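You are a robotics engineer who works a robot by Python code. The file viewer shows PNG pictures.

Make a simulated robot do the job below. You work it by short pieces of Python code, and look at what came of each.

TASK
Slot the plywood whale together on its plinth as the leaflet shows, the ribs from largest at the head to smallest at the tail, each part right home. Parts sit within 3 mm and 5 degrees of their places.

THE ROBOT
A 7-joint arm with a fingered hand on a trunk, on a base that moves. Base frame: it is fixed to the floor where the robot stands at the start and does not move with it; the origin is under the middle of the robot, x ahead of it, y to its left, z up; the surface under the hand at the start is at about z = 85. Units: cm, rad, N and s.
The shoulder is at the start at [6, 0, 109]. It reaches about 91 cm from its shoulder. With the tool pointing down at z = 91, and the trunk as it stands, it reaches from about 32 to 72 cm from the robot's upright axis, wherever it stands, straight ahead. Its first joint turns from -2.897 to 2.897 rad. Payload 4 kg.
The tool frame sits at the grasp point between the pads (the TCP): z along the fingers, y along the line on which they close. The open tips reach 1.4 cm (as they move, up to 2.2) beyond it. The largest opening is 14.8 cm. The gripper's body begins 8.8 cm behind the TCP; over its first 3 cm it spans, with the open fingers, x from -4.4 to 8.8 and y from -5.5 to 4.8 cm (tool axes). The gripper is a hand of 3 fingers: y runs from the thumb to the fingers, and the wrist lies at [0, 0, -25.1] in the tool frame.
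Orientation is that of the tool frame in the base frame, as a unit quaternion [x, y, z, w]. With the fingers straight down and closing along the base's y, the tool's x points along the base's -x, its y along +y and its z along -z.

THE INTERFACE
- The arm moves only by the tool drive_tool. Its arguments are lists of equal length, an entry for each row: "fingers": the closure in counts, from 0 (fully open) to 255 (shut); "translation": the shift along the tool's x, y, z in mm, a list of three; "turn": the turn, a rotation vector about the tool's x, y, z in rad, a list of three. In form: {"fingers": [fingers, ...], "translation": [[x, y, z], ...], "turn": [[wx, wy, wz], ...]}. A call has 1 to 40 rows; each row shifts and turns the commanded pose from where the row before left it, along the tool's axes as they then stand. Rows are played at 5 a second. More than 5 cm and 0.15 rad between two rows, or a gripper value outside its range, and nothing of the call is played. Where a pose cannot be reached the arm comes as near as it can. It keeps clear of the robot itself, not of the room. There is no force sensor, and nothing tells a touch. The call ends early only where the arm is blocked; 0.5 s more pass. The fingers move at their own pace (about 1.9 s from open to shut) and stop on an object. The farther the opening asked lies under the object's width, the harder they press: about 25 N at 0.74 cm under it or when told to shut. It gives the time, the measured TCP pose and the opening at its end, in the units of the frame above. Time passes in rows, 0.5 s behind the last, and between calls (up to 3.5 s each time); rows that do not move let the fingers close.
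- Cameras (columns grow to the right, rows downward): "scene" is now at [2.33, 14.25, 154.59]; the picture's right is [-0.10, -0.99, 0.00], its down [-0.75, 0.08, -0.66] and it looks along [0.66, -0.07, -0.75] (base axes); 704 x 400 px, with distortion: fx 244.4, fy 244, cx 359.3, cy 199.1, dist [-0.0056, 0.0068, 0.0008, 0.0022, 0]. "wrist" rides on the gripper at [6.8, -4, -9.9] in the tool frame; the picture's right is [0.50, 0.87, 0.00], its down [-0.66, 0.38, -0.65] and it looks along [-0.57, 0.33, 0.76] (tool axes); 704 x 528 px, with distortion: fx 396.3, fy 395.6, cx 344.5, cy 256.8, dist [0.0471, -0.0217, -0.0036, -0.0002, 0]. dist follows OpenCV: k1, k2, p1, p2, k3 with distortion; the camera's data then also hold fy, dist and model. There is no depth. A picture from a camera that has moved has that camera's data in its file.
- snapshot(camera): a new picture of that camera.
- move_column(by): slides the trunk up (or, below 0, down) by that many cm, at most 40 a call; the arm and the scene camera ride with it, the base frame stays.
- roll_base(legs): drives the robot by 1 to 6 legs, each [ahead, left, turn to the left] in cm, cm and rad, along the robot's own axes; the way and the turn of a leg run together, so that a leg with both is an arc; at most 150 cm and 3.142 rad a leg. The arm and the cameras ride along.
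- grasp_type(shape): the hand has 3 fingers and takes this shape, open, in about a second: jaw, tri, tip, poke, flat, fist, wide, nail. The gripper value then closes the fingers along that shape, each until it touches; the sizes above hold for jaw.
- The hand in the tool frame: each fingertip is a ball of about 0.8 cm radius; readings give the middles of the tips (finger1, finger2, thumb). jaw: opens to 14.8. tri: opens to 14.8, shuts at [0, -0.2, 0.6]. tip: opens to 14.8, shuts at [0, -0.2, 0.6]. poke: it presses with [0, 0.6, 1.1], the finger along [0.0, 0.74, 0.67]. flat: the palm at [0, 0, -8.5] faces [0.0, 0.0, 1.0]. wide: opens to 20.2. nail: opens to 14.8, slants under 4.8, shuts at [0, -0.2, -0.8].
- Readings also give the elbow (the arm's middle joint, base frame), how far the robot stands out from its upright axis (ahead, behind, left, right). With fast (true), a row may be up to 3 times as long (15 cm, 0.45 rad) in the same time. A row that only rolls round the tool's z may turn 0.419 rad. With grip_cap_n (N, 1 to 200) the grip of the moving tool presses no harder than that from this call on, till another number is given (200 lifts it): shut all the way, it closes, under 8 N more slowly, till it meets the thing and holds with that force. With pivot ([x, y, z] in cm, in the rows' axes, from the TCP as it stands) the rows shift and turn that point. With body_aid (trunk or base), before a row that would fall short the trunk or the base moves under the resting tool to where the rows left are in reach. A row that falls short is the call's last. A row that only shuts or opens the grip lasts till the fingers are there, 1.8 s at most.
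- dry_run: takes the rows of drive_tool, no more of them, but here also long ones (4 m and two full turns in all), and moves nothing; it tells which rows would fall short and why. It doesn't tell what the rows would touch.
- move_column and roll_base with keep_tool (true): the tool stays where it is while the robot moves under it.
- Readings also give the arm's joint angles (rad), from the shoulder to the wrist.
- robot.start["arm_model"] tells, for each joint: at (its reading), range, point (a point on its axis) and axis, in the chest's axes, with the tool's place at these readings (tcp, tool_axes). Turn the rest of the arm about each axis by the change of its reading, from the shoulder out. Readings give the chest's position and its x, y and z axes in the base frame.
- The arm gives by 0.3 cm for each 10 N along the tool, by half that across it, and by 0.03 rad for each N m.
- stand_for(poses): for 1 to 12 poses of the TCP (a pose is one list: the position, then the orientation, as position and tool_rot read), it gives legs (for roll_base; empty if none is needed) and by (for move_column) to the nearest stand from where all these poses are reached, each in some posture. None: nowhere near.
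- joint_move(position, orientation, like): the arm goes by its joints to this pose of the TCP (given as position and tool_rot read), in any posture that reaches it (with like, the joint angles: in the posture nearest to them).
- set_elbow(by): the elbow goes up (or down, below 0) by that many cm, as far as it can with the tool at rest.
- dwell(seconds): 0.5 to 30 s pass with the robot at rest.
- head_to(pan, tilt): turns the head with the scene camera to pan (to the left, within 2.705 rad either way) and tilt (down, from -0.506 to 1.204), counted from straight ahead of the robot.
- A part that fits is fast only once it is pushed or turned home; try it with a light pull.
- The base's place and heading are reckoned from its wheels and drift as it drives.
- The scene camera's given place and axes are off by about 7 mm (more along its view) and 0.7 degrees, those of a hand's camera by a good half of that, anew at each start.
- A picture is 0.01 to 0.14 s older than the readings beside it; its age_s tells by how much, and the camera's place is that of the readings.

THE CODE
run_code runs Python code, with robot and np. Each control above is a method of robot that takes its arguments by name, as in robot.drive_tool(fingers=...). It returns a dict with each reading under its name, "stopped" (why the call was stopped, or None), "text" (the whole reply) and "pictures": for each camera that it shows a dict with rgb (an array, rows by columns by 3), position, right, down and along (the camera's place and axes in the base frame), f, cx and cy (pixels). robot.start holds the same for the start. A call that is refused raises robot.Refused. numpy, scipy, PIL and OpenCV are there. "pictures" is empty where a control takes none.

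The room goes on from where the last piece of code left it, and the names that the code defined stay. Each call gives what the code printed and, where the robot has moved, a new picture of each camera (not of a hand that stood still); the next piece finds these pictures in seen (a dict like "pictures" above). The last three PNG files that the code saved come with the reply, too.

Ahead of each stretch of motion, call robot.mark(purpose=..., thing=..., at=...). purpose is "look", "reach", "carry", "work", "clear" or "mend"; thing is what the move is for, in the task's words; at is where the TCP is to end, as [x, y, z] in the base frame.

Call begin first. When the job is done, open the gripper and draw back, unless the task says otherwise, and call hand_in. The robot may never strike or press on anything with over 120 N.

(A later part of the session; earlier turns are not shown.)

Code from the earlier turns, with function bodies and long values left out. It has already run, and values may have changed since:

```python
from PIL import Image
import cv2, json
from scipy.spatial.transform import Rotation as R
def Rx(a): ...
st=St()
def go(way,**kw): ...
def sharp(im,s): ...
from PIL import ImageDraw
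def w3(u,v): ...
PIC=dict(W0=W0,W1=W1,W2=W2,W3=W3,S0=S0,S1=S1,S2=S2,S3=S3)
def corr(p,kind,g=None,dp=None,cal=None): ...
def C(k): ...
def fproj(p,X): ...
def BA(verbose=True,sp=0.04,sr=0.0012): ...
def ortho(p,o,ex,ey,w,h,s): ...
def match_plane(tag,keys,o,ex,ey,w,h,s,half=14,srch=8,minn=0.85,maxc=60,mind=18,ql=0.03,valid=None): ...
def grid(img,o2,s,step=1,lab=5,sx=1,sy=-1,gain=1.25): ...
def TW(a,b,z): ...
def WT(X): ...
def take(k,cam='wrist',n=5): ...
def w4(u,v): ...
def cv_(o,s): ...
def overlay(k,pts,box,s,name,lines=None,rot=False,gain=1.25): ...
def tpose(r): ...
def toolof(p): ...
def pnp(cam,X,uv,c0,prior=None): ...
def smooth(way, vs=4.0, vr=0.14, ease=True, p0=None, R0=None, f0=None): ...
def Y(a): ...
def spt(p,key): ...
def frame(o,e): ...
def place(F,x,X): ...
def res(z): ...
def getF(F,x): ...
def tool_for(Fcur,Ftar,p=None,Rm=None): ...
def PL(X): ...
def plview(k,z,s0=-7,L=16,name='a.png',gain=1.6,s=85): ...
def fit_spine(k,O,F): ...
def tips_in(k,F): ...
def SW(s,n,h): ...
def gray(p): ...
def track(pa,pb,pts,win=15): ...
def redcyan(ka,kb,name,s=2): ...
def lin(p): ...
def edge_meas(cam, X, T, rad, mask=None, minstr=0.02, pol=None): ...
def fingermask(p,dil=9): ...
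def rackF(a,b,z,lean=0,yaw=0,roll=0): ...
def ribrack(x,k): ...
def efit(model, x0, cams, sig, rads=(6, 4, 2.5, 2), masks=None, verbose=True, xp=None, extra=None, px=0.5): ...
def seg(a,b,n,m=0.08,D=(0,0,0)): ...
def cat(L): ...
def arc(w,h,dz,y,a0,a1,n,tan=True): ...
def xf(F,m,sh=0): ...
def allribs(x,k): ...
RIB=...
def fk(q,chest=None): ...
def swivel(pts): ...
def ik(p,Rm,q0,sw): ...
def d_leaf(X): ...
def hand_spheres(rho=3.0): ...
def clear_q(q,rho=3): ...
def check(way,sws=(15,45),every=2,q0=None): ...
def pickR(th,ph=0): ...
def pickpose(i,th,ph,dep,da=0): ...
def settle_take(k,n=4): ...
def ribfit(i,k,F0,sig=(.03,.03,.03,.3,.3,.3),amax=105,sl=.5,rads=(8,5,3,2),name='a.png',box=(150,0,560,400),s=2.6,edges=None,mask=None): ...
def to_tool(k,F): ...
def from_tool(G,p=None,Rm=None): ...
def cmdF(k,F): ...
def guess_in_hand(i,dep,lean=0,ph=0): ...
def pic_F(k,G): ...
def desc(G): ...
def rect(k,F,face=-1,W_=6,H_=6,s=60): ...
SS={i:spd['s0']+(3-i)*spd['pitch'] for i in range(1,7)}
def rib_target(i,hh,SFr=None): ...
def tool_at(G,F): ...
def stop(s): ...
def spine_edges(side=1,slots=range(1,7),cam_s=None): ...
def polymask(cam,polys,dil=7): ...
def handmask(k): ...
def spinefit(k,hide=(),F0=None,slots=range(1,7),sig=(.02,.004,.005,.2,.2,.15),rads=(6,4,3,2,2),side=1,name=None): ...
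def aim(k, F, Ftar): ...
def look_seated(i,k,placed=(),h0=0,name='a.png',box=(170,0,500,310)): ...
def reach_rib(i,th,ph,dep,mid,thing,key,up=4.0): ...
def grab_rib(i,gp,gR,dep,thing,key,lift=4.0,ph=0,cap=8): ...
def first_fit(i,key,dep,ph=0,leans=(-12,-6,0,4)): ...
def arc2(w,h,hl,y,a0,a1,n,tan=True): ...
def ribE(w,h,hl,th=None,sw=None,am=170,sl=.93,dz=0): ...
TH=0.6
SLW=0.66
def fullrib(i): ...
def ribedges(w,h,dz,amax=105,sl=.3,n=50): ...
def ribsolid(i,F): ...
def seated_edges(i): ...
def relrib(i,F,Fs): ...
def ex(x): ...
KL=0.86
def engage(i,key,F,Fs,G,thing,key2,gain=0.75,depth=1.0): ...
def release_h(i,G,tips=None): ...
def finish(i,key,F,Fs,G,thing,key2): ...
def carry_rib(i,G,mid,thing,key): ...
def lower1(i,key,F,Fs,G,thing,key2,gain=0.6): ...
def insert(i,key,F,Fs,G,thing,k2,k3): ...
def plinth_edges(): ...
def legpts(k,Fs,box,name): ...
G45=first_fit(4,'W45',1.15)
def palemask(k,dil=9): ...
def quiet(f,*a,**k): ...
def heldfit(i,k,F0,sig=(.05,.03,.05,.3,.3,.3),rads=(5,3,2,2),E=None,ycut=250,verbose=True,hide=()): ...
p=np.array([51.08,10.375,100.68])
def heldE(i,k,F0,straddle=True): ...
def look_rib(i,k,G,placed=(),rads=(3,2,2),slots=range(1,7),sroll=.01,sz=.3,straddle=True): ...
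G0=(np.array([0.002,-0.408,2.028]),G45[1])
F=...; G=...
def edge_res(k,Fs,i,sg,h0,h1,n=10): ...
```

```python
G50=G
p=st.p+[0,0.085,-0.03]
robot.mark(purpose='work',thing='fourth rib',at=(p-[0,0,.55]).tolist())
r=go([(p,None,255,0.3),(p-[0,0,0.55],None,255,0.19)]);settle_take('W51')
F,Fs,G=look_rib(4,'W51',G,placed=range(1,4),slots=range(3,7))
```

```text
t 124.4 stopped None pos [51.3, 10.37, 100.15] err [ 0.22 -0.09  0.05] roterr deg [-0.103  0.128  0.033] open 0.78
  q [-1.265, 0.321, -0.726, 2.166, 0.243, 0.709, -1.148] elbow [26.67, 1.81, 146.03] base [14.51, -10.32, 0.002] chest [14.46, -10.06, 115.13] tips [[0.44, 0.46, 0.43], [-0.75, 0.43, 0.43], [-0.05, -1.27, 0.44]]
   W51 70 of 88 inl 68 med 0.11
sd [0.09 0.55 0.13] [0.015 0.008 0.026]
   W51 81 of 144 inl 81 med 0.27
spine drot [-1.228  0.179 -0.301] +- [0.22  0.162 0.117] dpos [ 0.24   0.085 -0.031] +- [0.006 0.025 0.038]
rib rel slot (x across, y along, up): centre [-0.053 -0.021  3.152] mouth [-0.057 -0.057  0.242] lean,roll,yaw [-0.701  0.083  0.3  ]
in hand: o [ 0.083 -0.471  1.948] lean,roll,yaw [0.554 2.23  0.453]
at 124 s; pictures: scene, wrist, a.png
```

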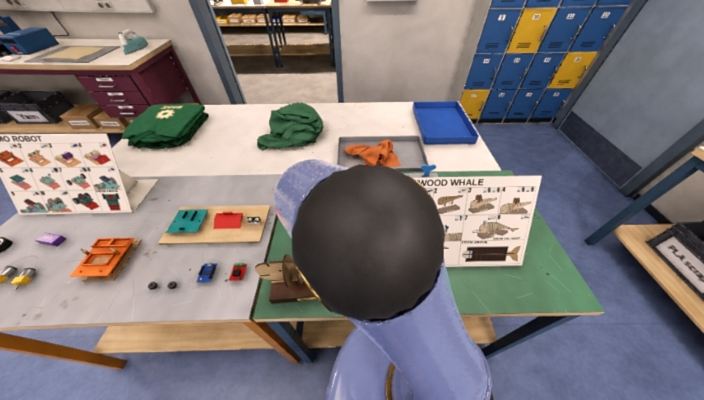

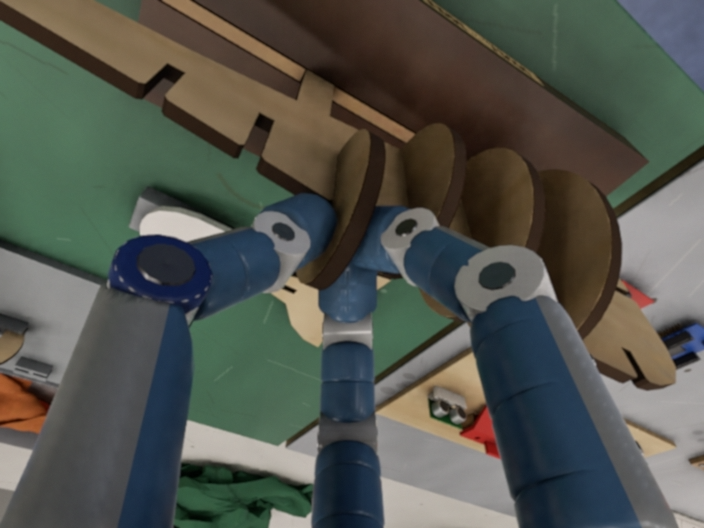

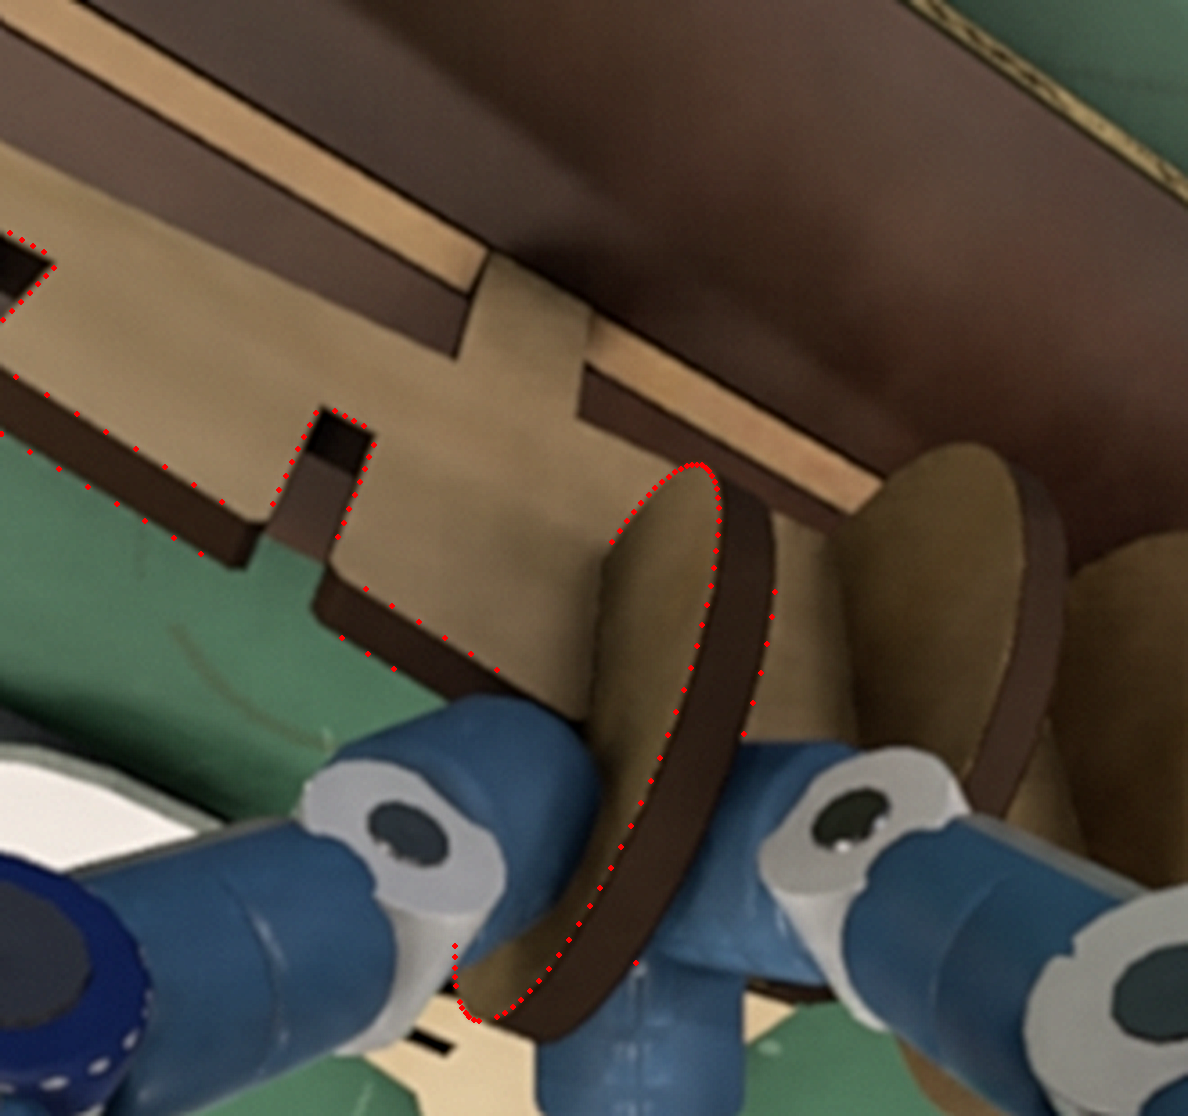

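```python
robot.mark(purpose='work',thing='fourth rib',at=(st.p-[0,0,.1]).tolist())
r=go([(st.p-[0,0,0.1],None,255,1),(st.p-[0,0,0.1],None,236,1)]);settle_take('W52')
overlay('W52',np.zeros((0,3)),(170,0,500,310),3.6,'a.png');
```

```text
t 125.3 stopped None pos [51.17, 10.42, 99.99] err [ 0.09 -0.04 -0.01] roterr deg [0.01  0.011 0.038] open 0.96
  q [-1.264, 0.323, -0.724, 2.168, 0.246, 0.705, -1.152] elbow [26.88, 1.74, 145.94] base [14.51, -10.31, 0.002] chest [14.46, -10.05, 115.13] tips [[0.6, 0.64, 0.55], [-0.89, 0.68, 0.49], [-0.09, -1.4, 0.66]]
at 125 s; pictures: scene, wrist, a.png
```

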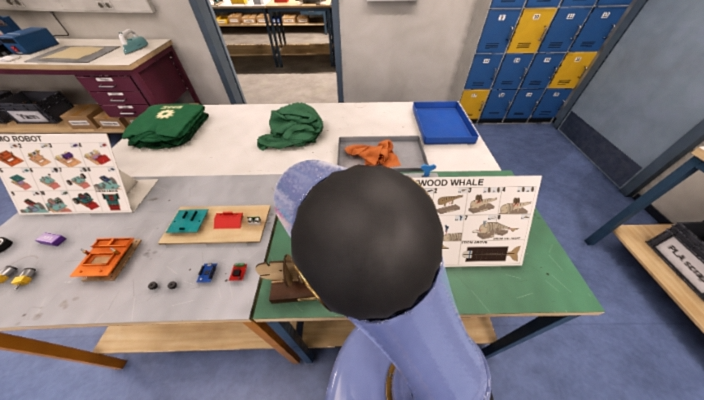

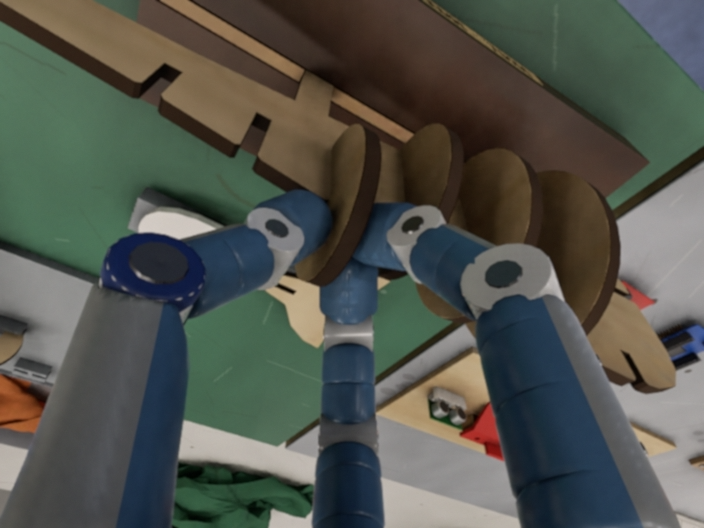

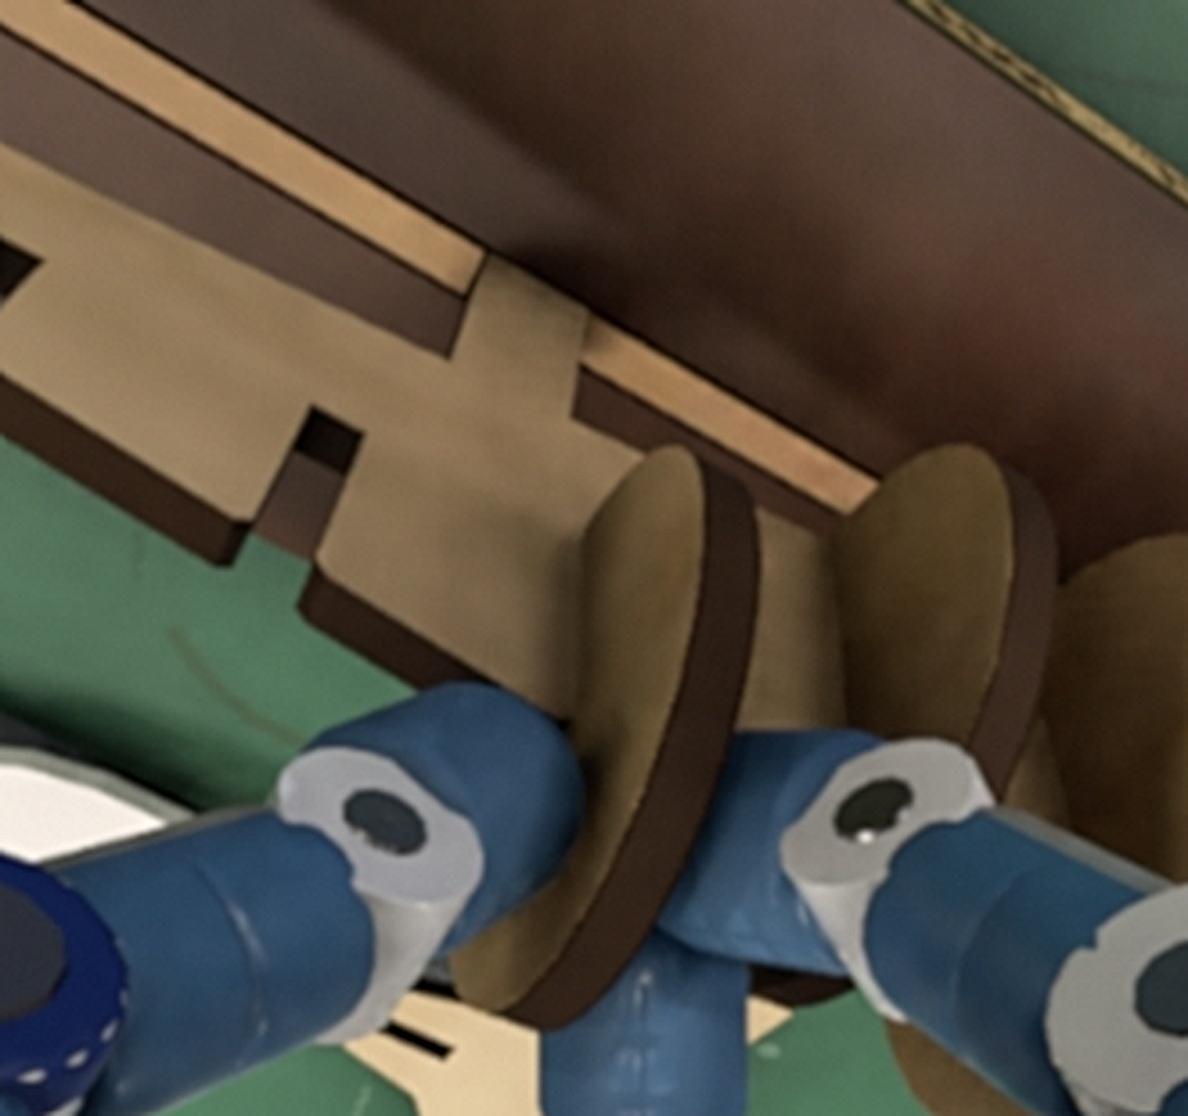

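```python
G1=(G[0]+[0.1,-0.1,0.15],G[1])
F,Fs,G2=look_rib(4,'W52',G1,placed=range(1,4),slots=range(3,7),rads=(7,5,3,2,2),sroll=.04)
Image.fromarray(np.hstack([np.array(sharp(Image.fromarray((255*(PIC[k]['rgb']/255.)**0.6).astype(np.uint8)).crop((300,110,400,230)),8)) for k in('W51','W52')])).save('b.png')
```

```text
W52 71 of 88 inl 67 med 0.09
sd [0.15 1.54 0.21] [0.026 0.013 0.052]
   W52 80 of 144 inl 80 med 0.23
spine drot [-0.974 -0.191 -0.464] +- [0.224 0.159 0.117] dpos [ 0.119 -0.214 -0.15 ] +- [0.006 0.025 0.038]
rib rel slot (x across, y along, up): centre [-0.123 -0.07   3.025] mouth [-0.154 -0.29   0.123] lean,roll,yaw [-4.324  0.642  0.566]
in hand: o [ 0.082 -0.633  2.097] lean,roll,yaw [-2.819  3.04   0.691]
at 125 s; pictures: a.png, b.png
```

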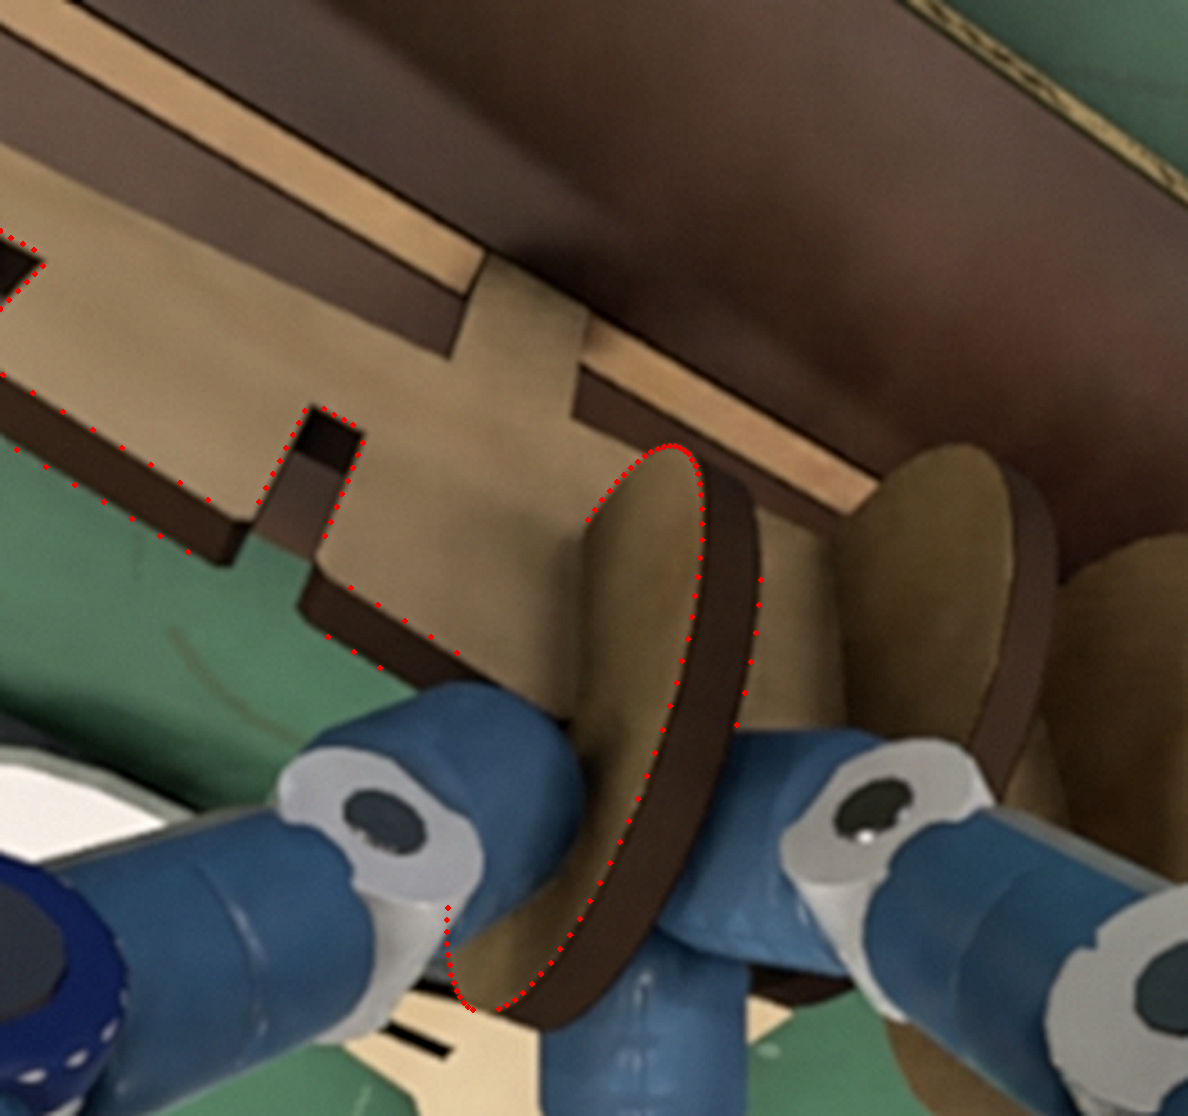

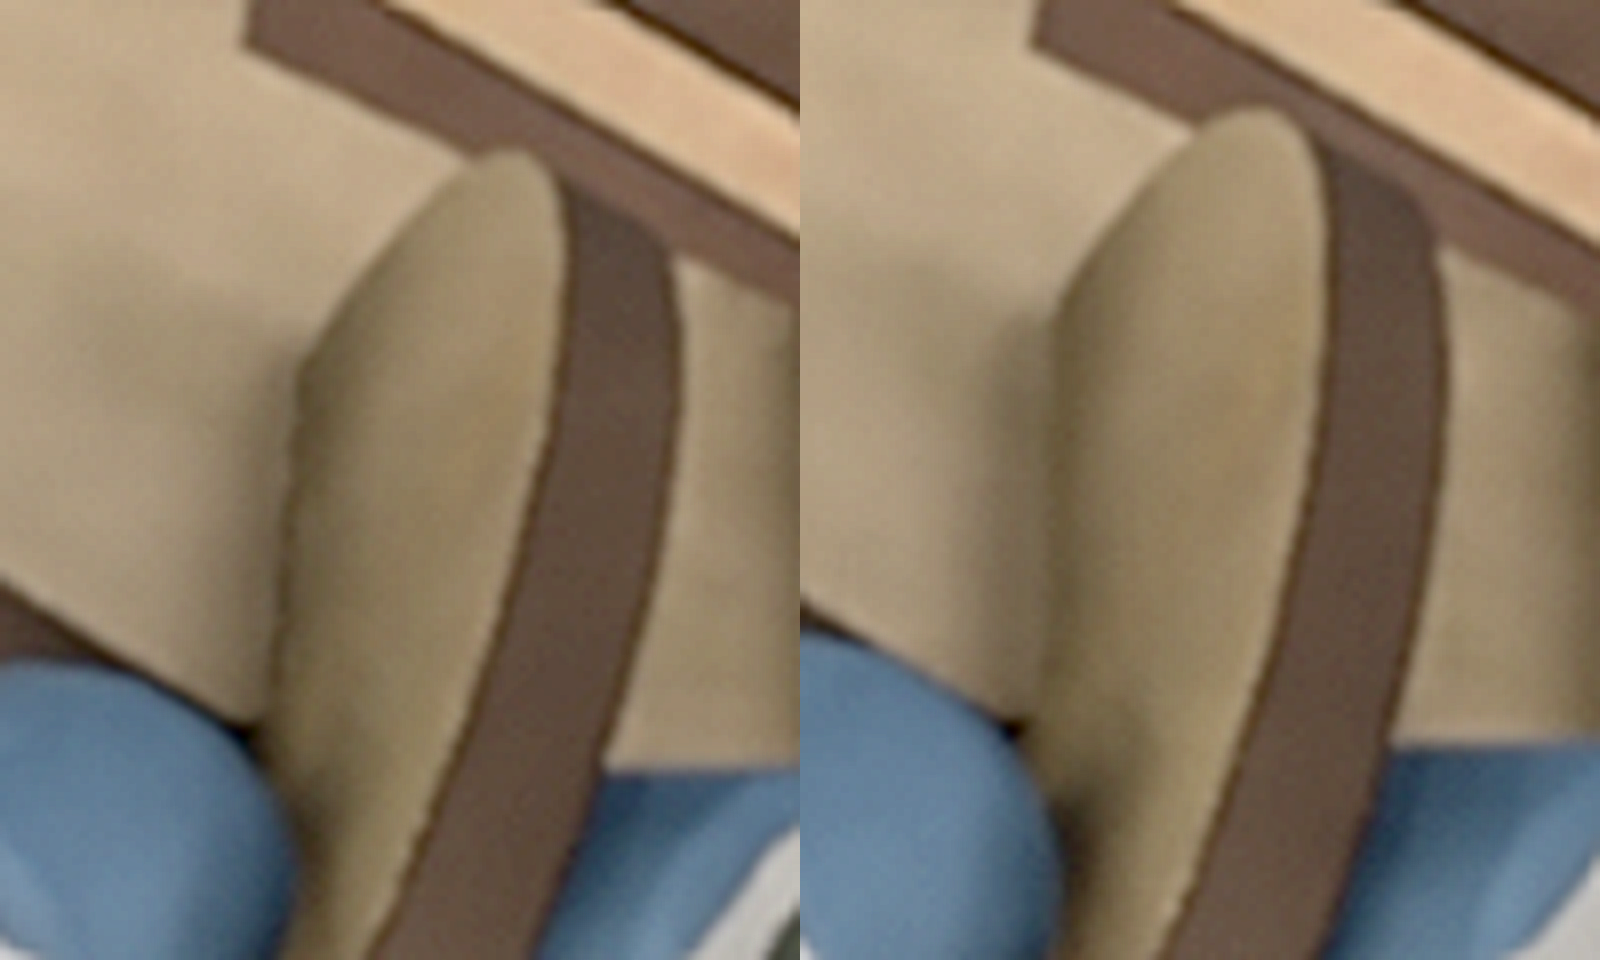

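```python
p=st.p+[0.0,-0.27,0]
robot.mark(purpose='mend',thing='fourth rib',at=p.tolist())
r=go([(p,None,236,0.3),(p,None,228,1)]);settle_take('W53')
overlay('W53',np.zeros((0,3)),(170,0,500,310),3.6,'a.png');
```

```text
t 126.1 stopped None pos [51.22, 10.12, 99.88] err [ 0.14 -0.07 -0.12] roterr deg [0.01  0.011 0.038] open 1.53
  q [-1.257, 0.321, -0.724, 2.173, 0.246, 0.702, -1.159] elbow [26.81, 1.94, 146.02] base [14.51, -10.31, 0.002] chest [14.46, -10.05, 115.13] tips [[0.62, 0.65, 0.51], [-1.06, 0.69, 0.42], [-0.02, -1.55, 0.52]]
at 126 s; pictures: scene, wrist, a.png
```

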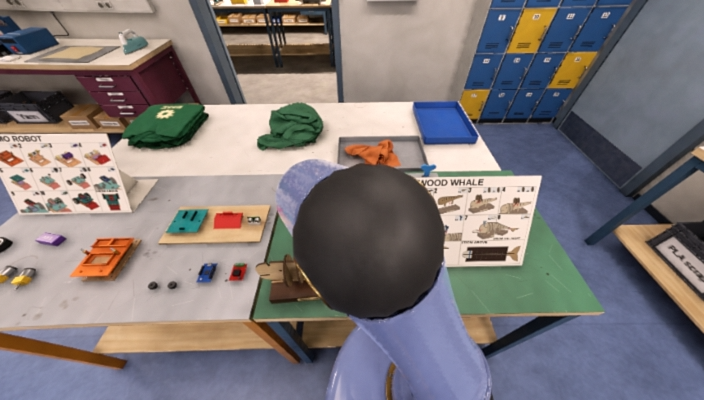

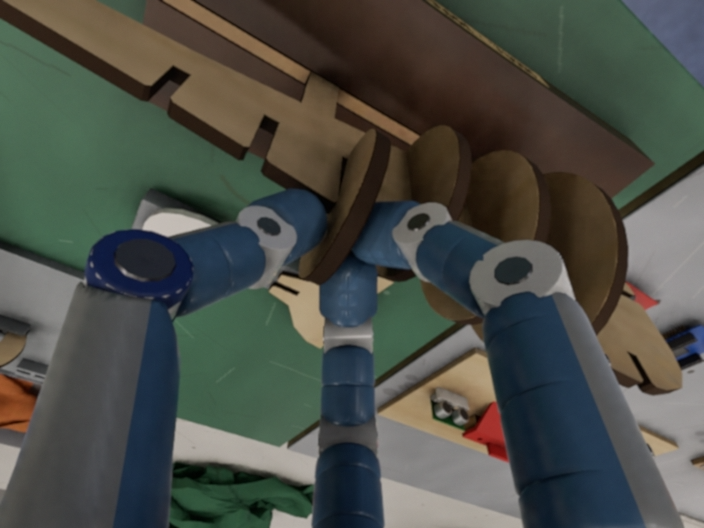

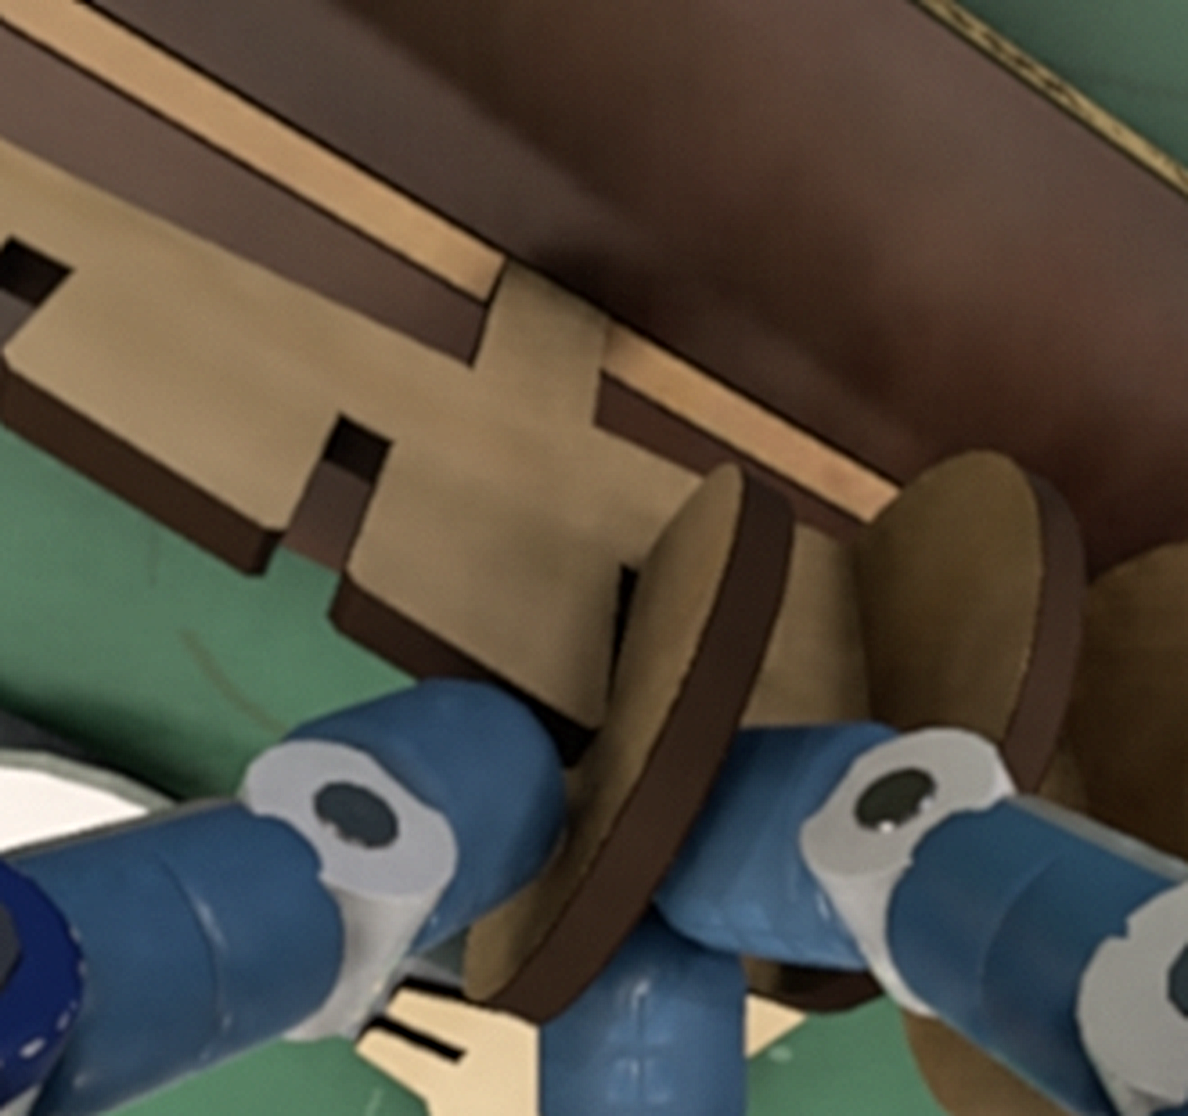

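```python
best=None
for ln in(4,8,12):
    F0=rib_target(4,3.05,Fs);F0=pic_F('W53',(to_tool('W52',F0)[0]+[0,.3,0],to_tool('W52',F0)[1]@Rx(ln)))
    E=heldE(4,'W53',F0);F,M=heldfit(4,'W53',F0,sig=(.1,.05,.05,.3,.3,.3),rads=(8,5,3,2,2),E=E,verbose=False)
    q,n,ok=M;e=((fproj(C('W53'),xf(F,E)[0])-q)*n).sum(1)[ok];sc=np.exp(-e**2/.5).sum();print(sc)
    if best is None or sc>best[0]: best=(sc,F)
F,Fs,G3=look_rib(4,'W53',to_tool('W53',best[1]),placed=range(1,4),slots=range(3,7),sroll=.04)
k='W53';x0,y0,sc=310,120,9
im=sharp(Image.fromarray((255*(PIC[k]['rgb']/255.)**0.6).astype(np.uint8)).crop((x0,y0,x0+90,y0+120)),sc);im0=np.array(im);dr=ImageDraw.Draw(im)
for X,col in((xf(F,fullrib(4))[0],(255,0,0)),(xf(Fs,spine_edges(1,[4]))[0],(0,255,0))):
    for (u,v) in (fproj(C(k),X)+0.5-[x0,y0])*sc: dr.ellipse([u-2,v-2,u+2,v+2],fill=col)
Image.fromarray(np.hstack([im0,np.array(im)])).save('b.png')
```

```text
64.39175973374017
64.37054858640049
20.704373098610652
   W53 70 of 88 inl 70 med 0.09
sd [0.11 1.64 0.13] [0.028 0.011 0.056]
   W53 78 of 144 inl 78 med 0.22
spine drot [-1.097 -0.131 -0.404] +- [0.225 0.161 0.119] dpos [ 0.034 -0.17  -0.141] +- [0.006 0.024 0.038]
rib rel slot (x across, y along, up): centre [-0.102 -0.023  2.954] mouth [-0.165  0.198  0.052] lean,roll,yaw [4.355 1.211 0.392]
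in hand: o [ 0.166 -0.297  2.107] lean,roll,yaw [5.861 3.466 0.59 ]
at 126 s; pictures: a.png, b.png
```

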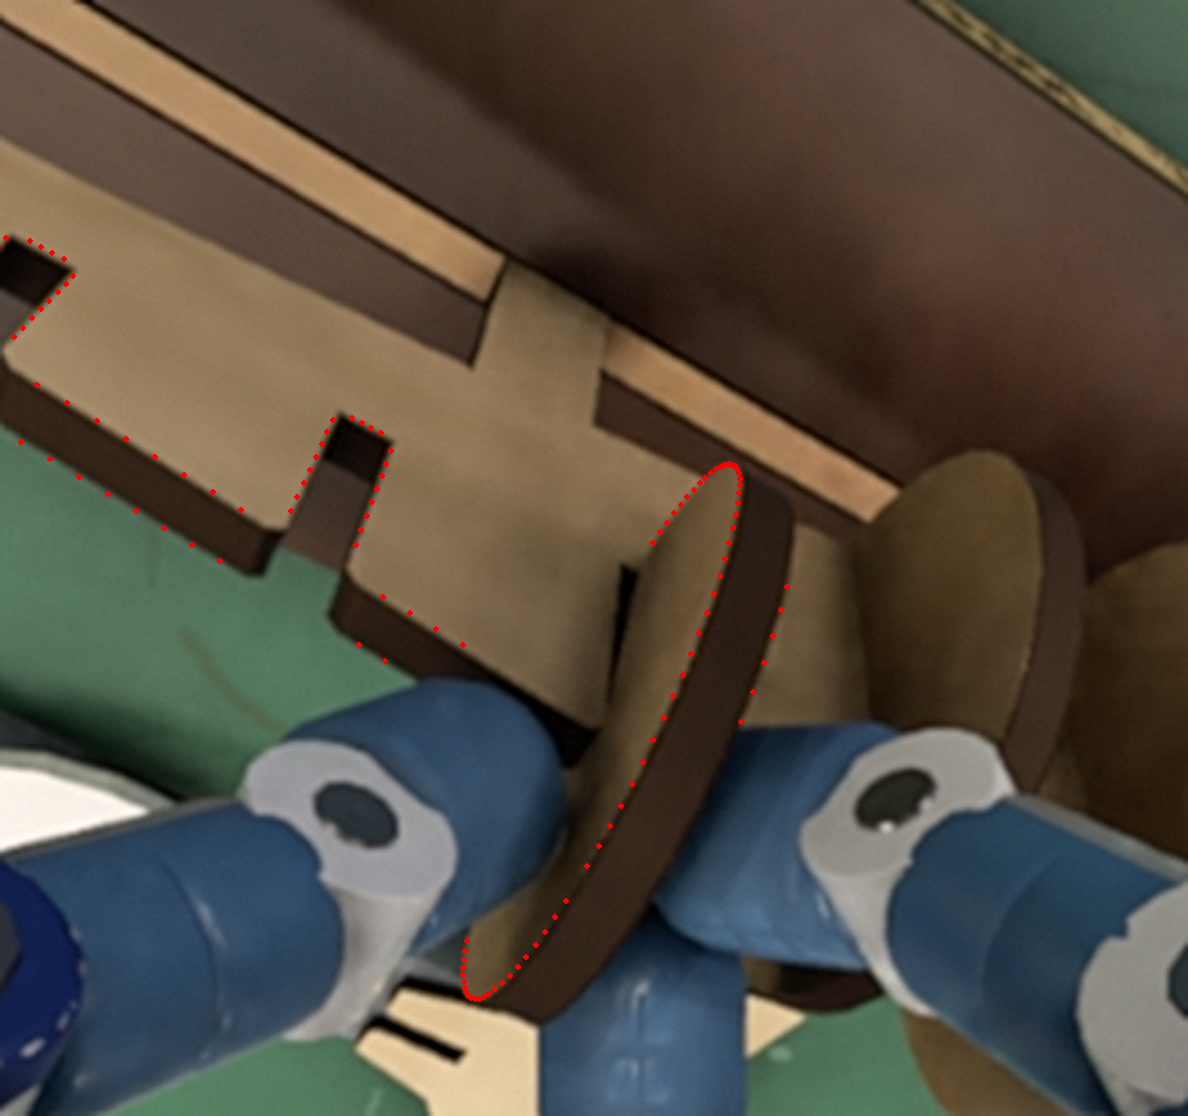

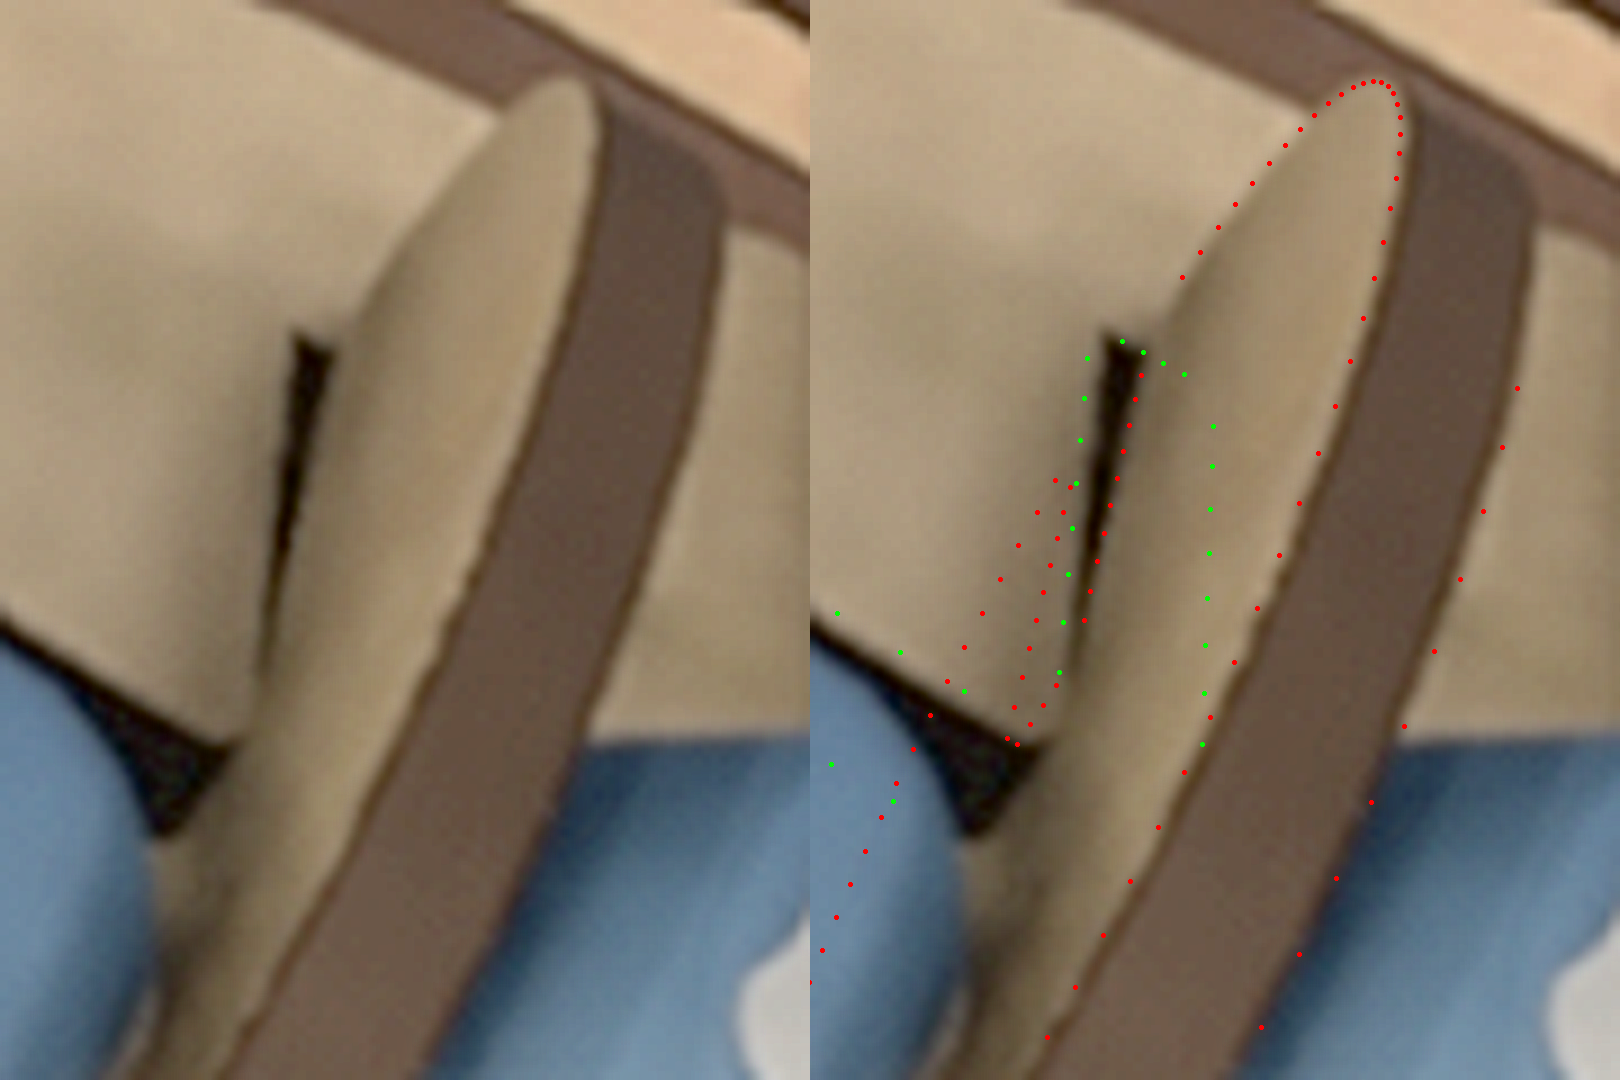

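```python
p=st.p+[0.0,0.12,0]
robot.mark(purpose='clear',thing='fourth rib',at=p.tolist())
r=go([(p,None,216,0.3)]);settle_take('W54')
overlay('W54',np.zeros((0,3)),(170,0,500,310),3.6,'a.png');
```

```text
t 126.8 stopped None pos [51.12, 10.27, 99.96] err [ 0.04 -0.04 -0.04] roterr deg [0.01  0.011 0.038] open 2.13
  q [-1.257, 0.323, -0.723, 2.169, 0.248, 0.703, -1.159] elbow [26.7, 1.68, 145.94] base [14.51, -10.31, 0.002] chest [14.46, -10.05, 115.13] tips [[1.57, 1.0, 0.57], [-1.48, 0.94, 0.58], [0.03, -1.95, 0.62]]
at 127 s; pictures: scene, wrist, a.png
```

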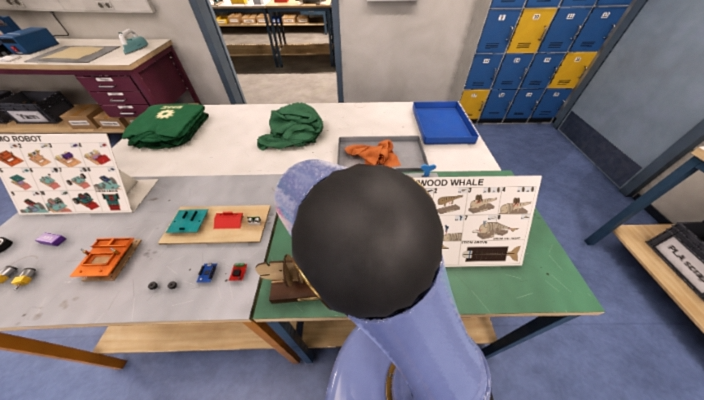

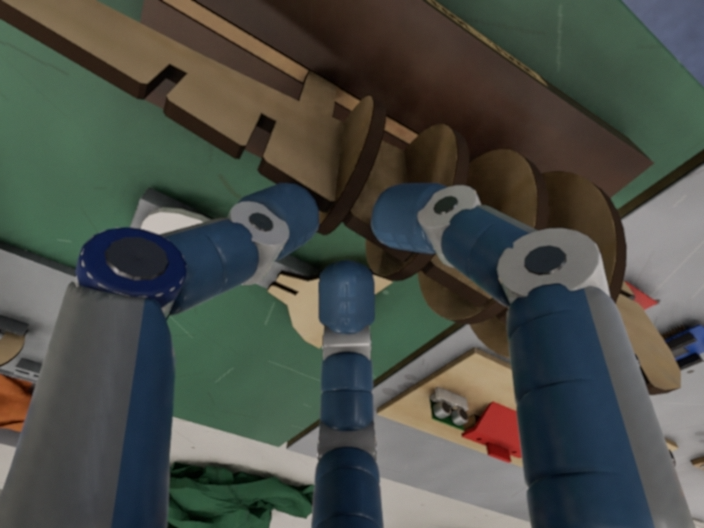

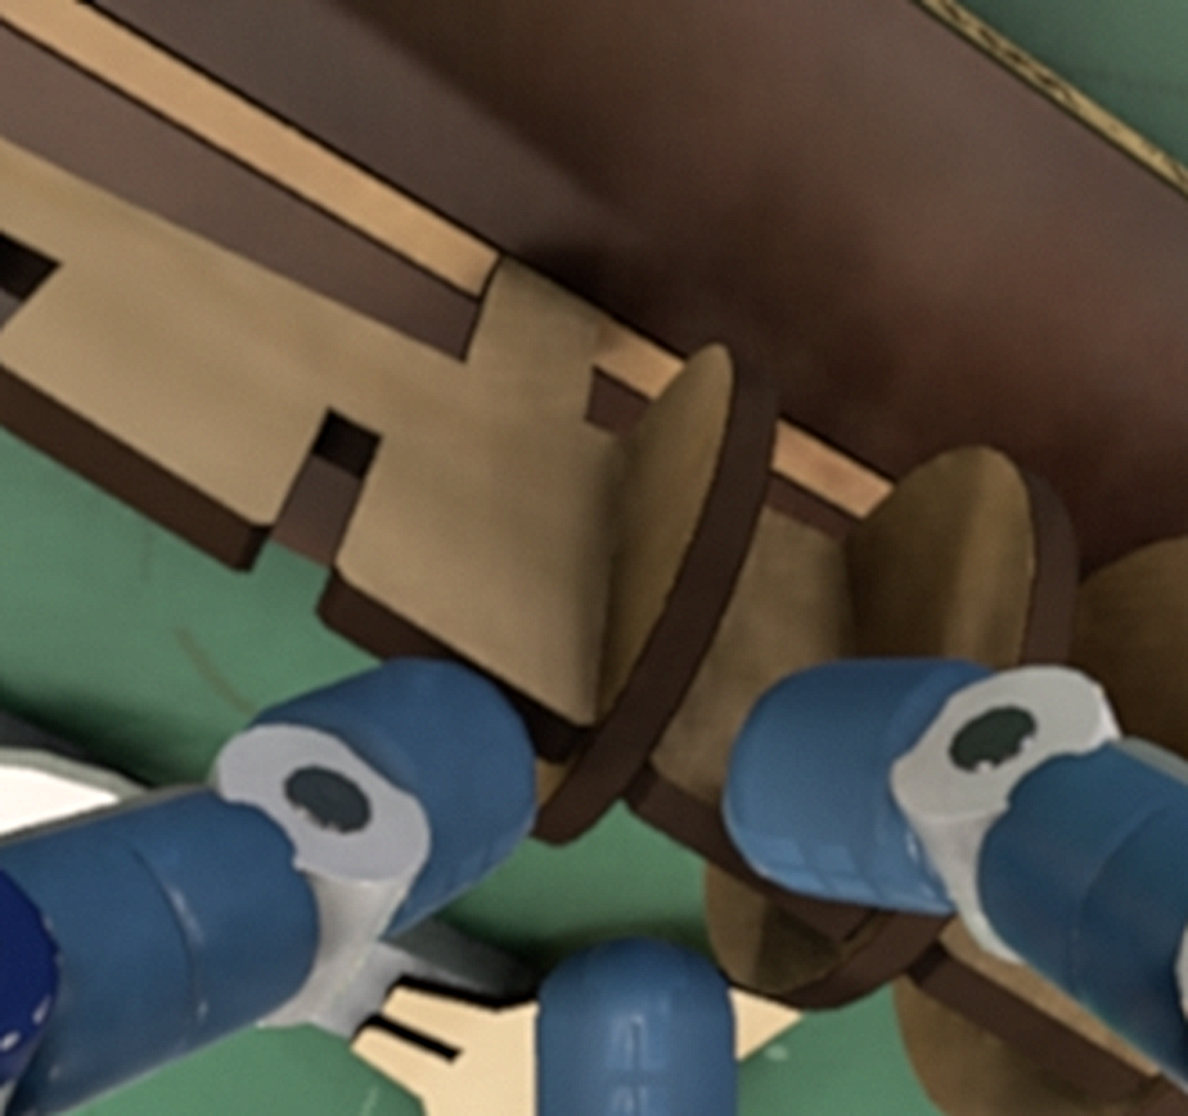

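```python
F,Fs=look_seated(4,'W54',placed=range(1,4))
def seated_size(i,k,placed):
    Fs,Xs=quiet(spinefit,k,[ribsolid(j,rib_target(j,0)) for j in placed]);T=rib_target(i,0,Fs);d=RIB[i]
    def model(x,k):
        w,h=d['w']*x[0],d['h']*x[1];a=np.degrees(np.arcsin(.55/w))
        E=cat([arc2(w,h,KL*h,-TH/2,-160,-a,50,False),arc2(w,h,KL*h,TH/2,-100,-a,25,False),arc2(w,h,KL*h,-TH/2,a,50,10,False),arc2(w,h,KL*h,TH/2,a,45,12,False)])
        return xf((T[0]+T[1]@[x[2],x[3],0],T[1]@R.from_rotvec(x[4:7]).as_matrix()),E)
    x,sd,M=efit(model,[1,1,0,0,0,0,0],{k:C(k)},[.05,.05,.02,.05,.015,.01,.05],rads=(3,2,2),masks={k:fingermask(PIC[k],5)})
    print(np.round(x,3),np.round(sd,3));return model(x,k)[0]
X=seated_size(4,'W54',range(1,5));overlay('W54',X,(280,70,430,260),6,'b.png');
```

```text
W54 76 of 216 inl 76 med 0.22
spine drot [-1.189 -0.099 -0.254] +- [0.225 0.16  0.121] dpos [ 0.136 -0.169 -0.101] +- [0.006 0.025 0.038]
   W54 76 of 87 inl 76 med 0.09
rib 4 drot [-0.072  0.094 -0.386] +- [0.147 0.283 0.233] dpos [-0.162 -0.036  0.307] +- [0.013 0.015 0.034]
rib rel slot (x across, y along, up): centre [-0.162 -0.036  0.307] mouth [-0.166 -0.039 -2.604] lean,roll,yaw [-0.072  0.094 -0.386]
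   W54 86 of 97 inl 86 med 0.12
[ 1.018  1.039 -0.013  0.022  0.    -0.003 -0.011] [0.009 0.018 0.016 0.009 0.004 0.01  0.005]
at 127 s; pictures: a.png, b.png
```

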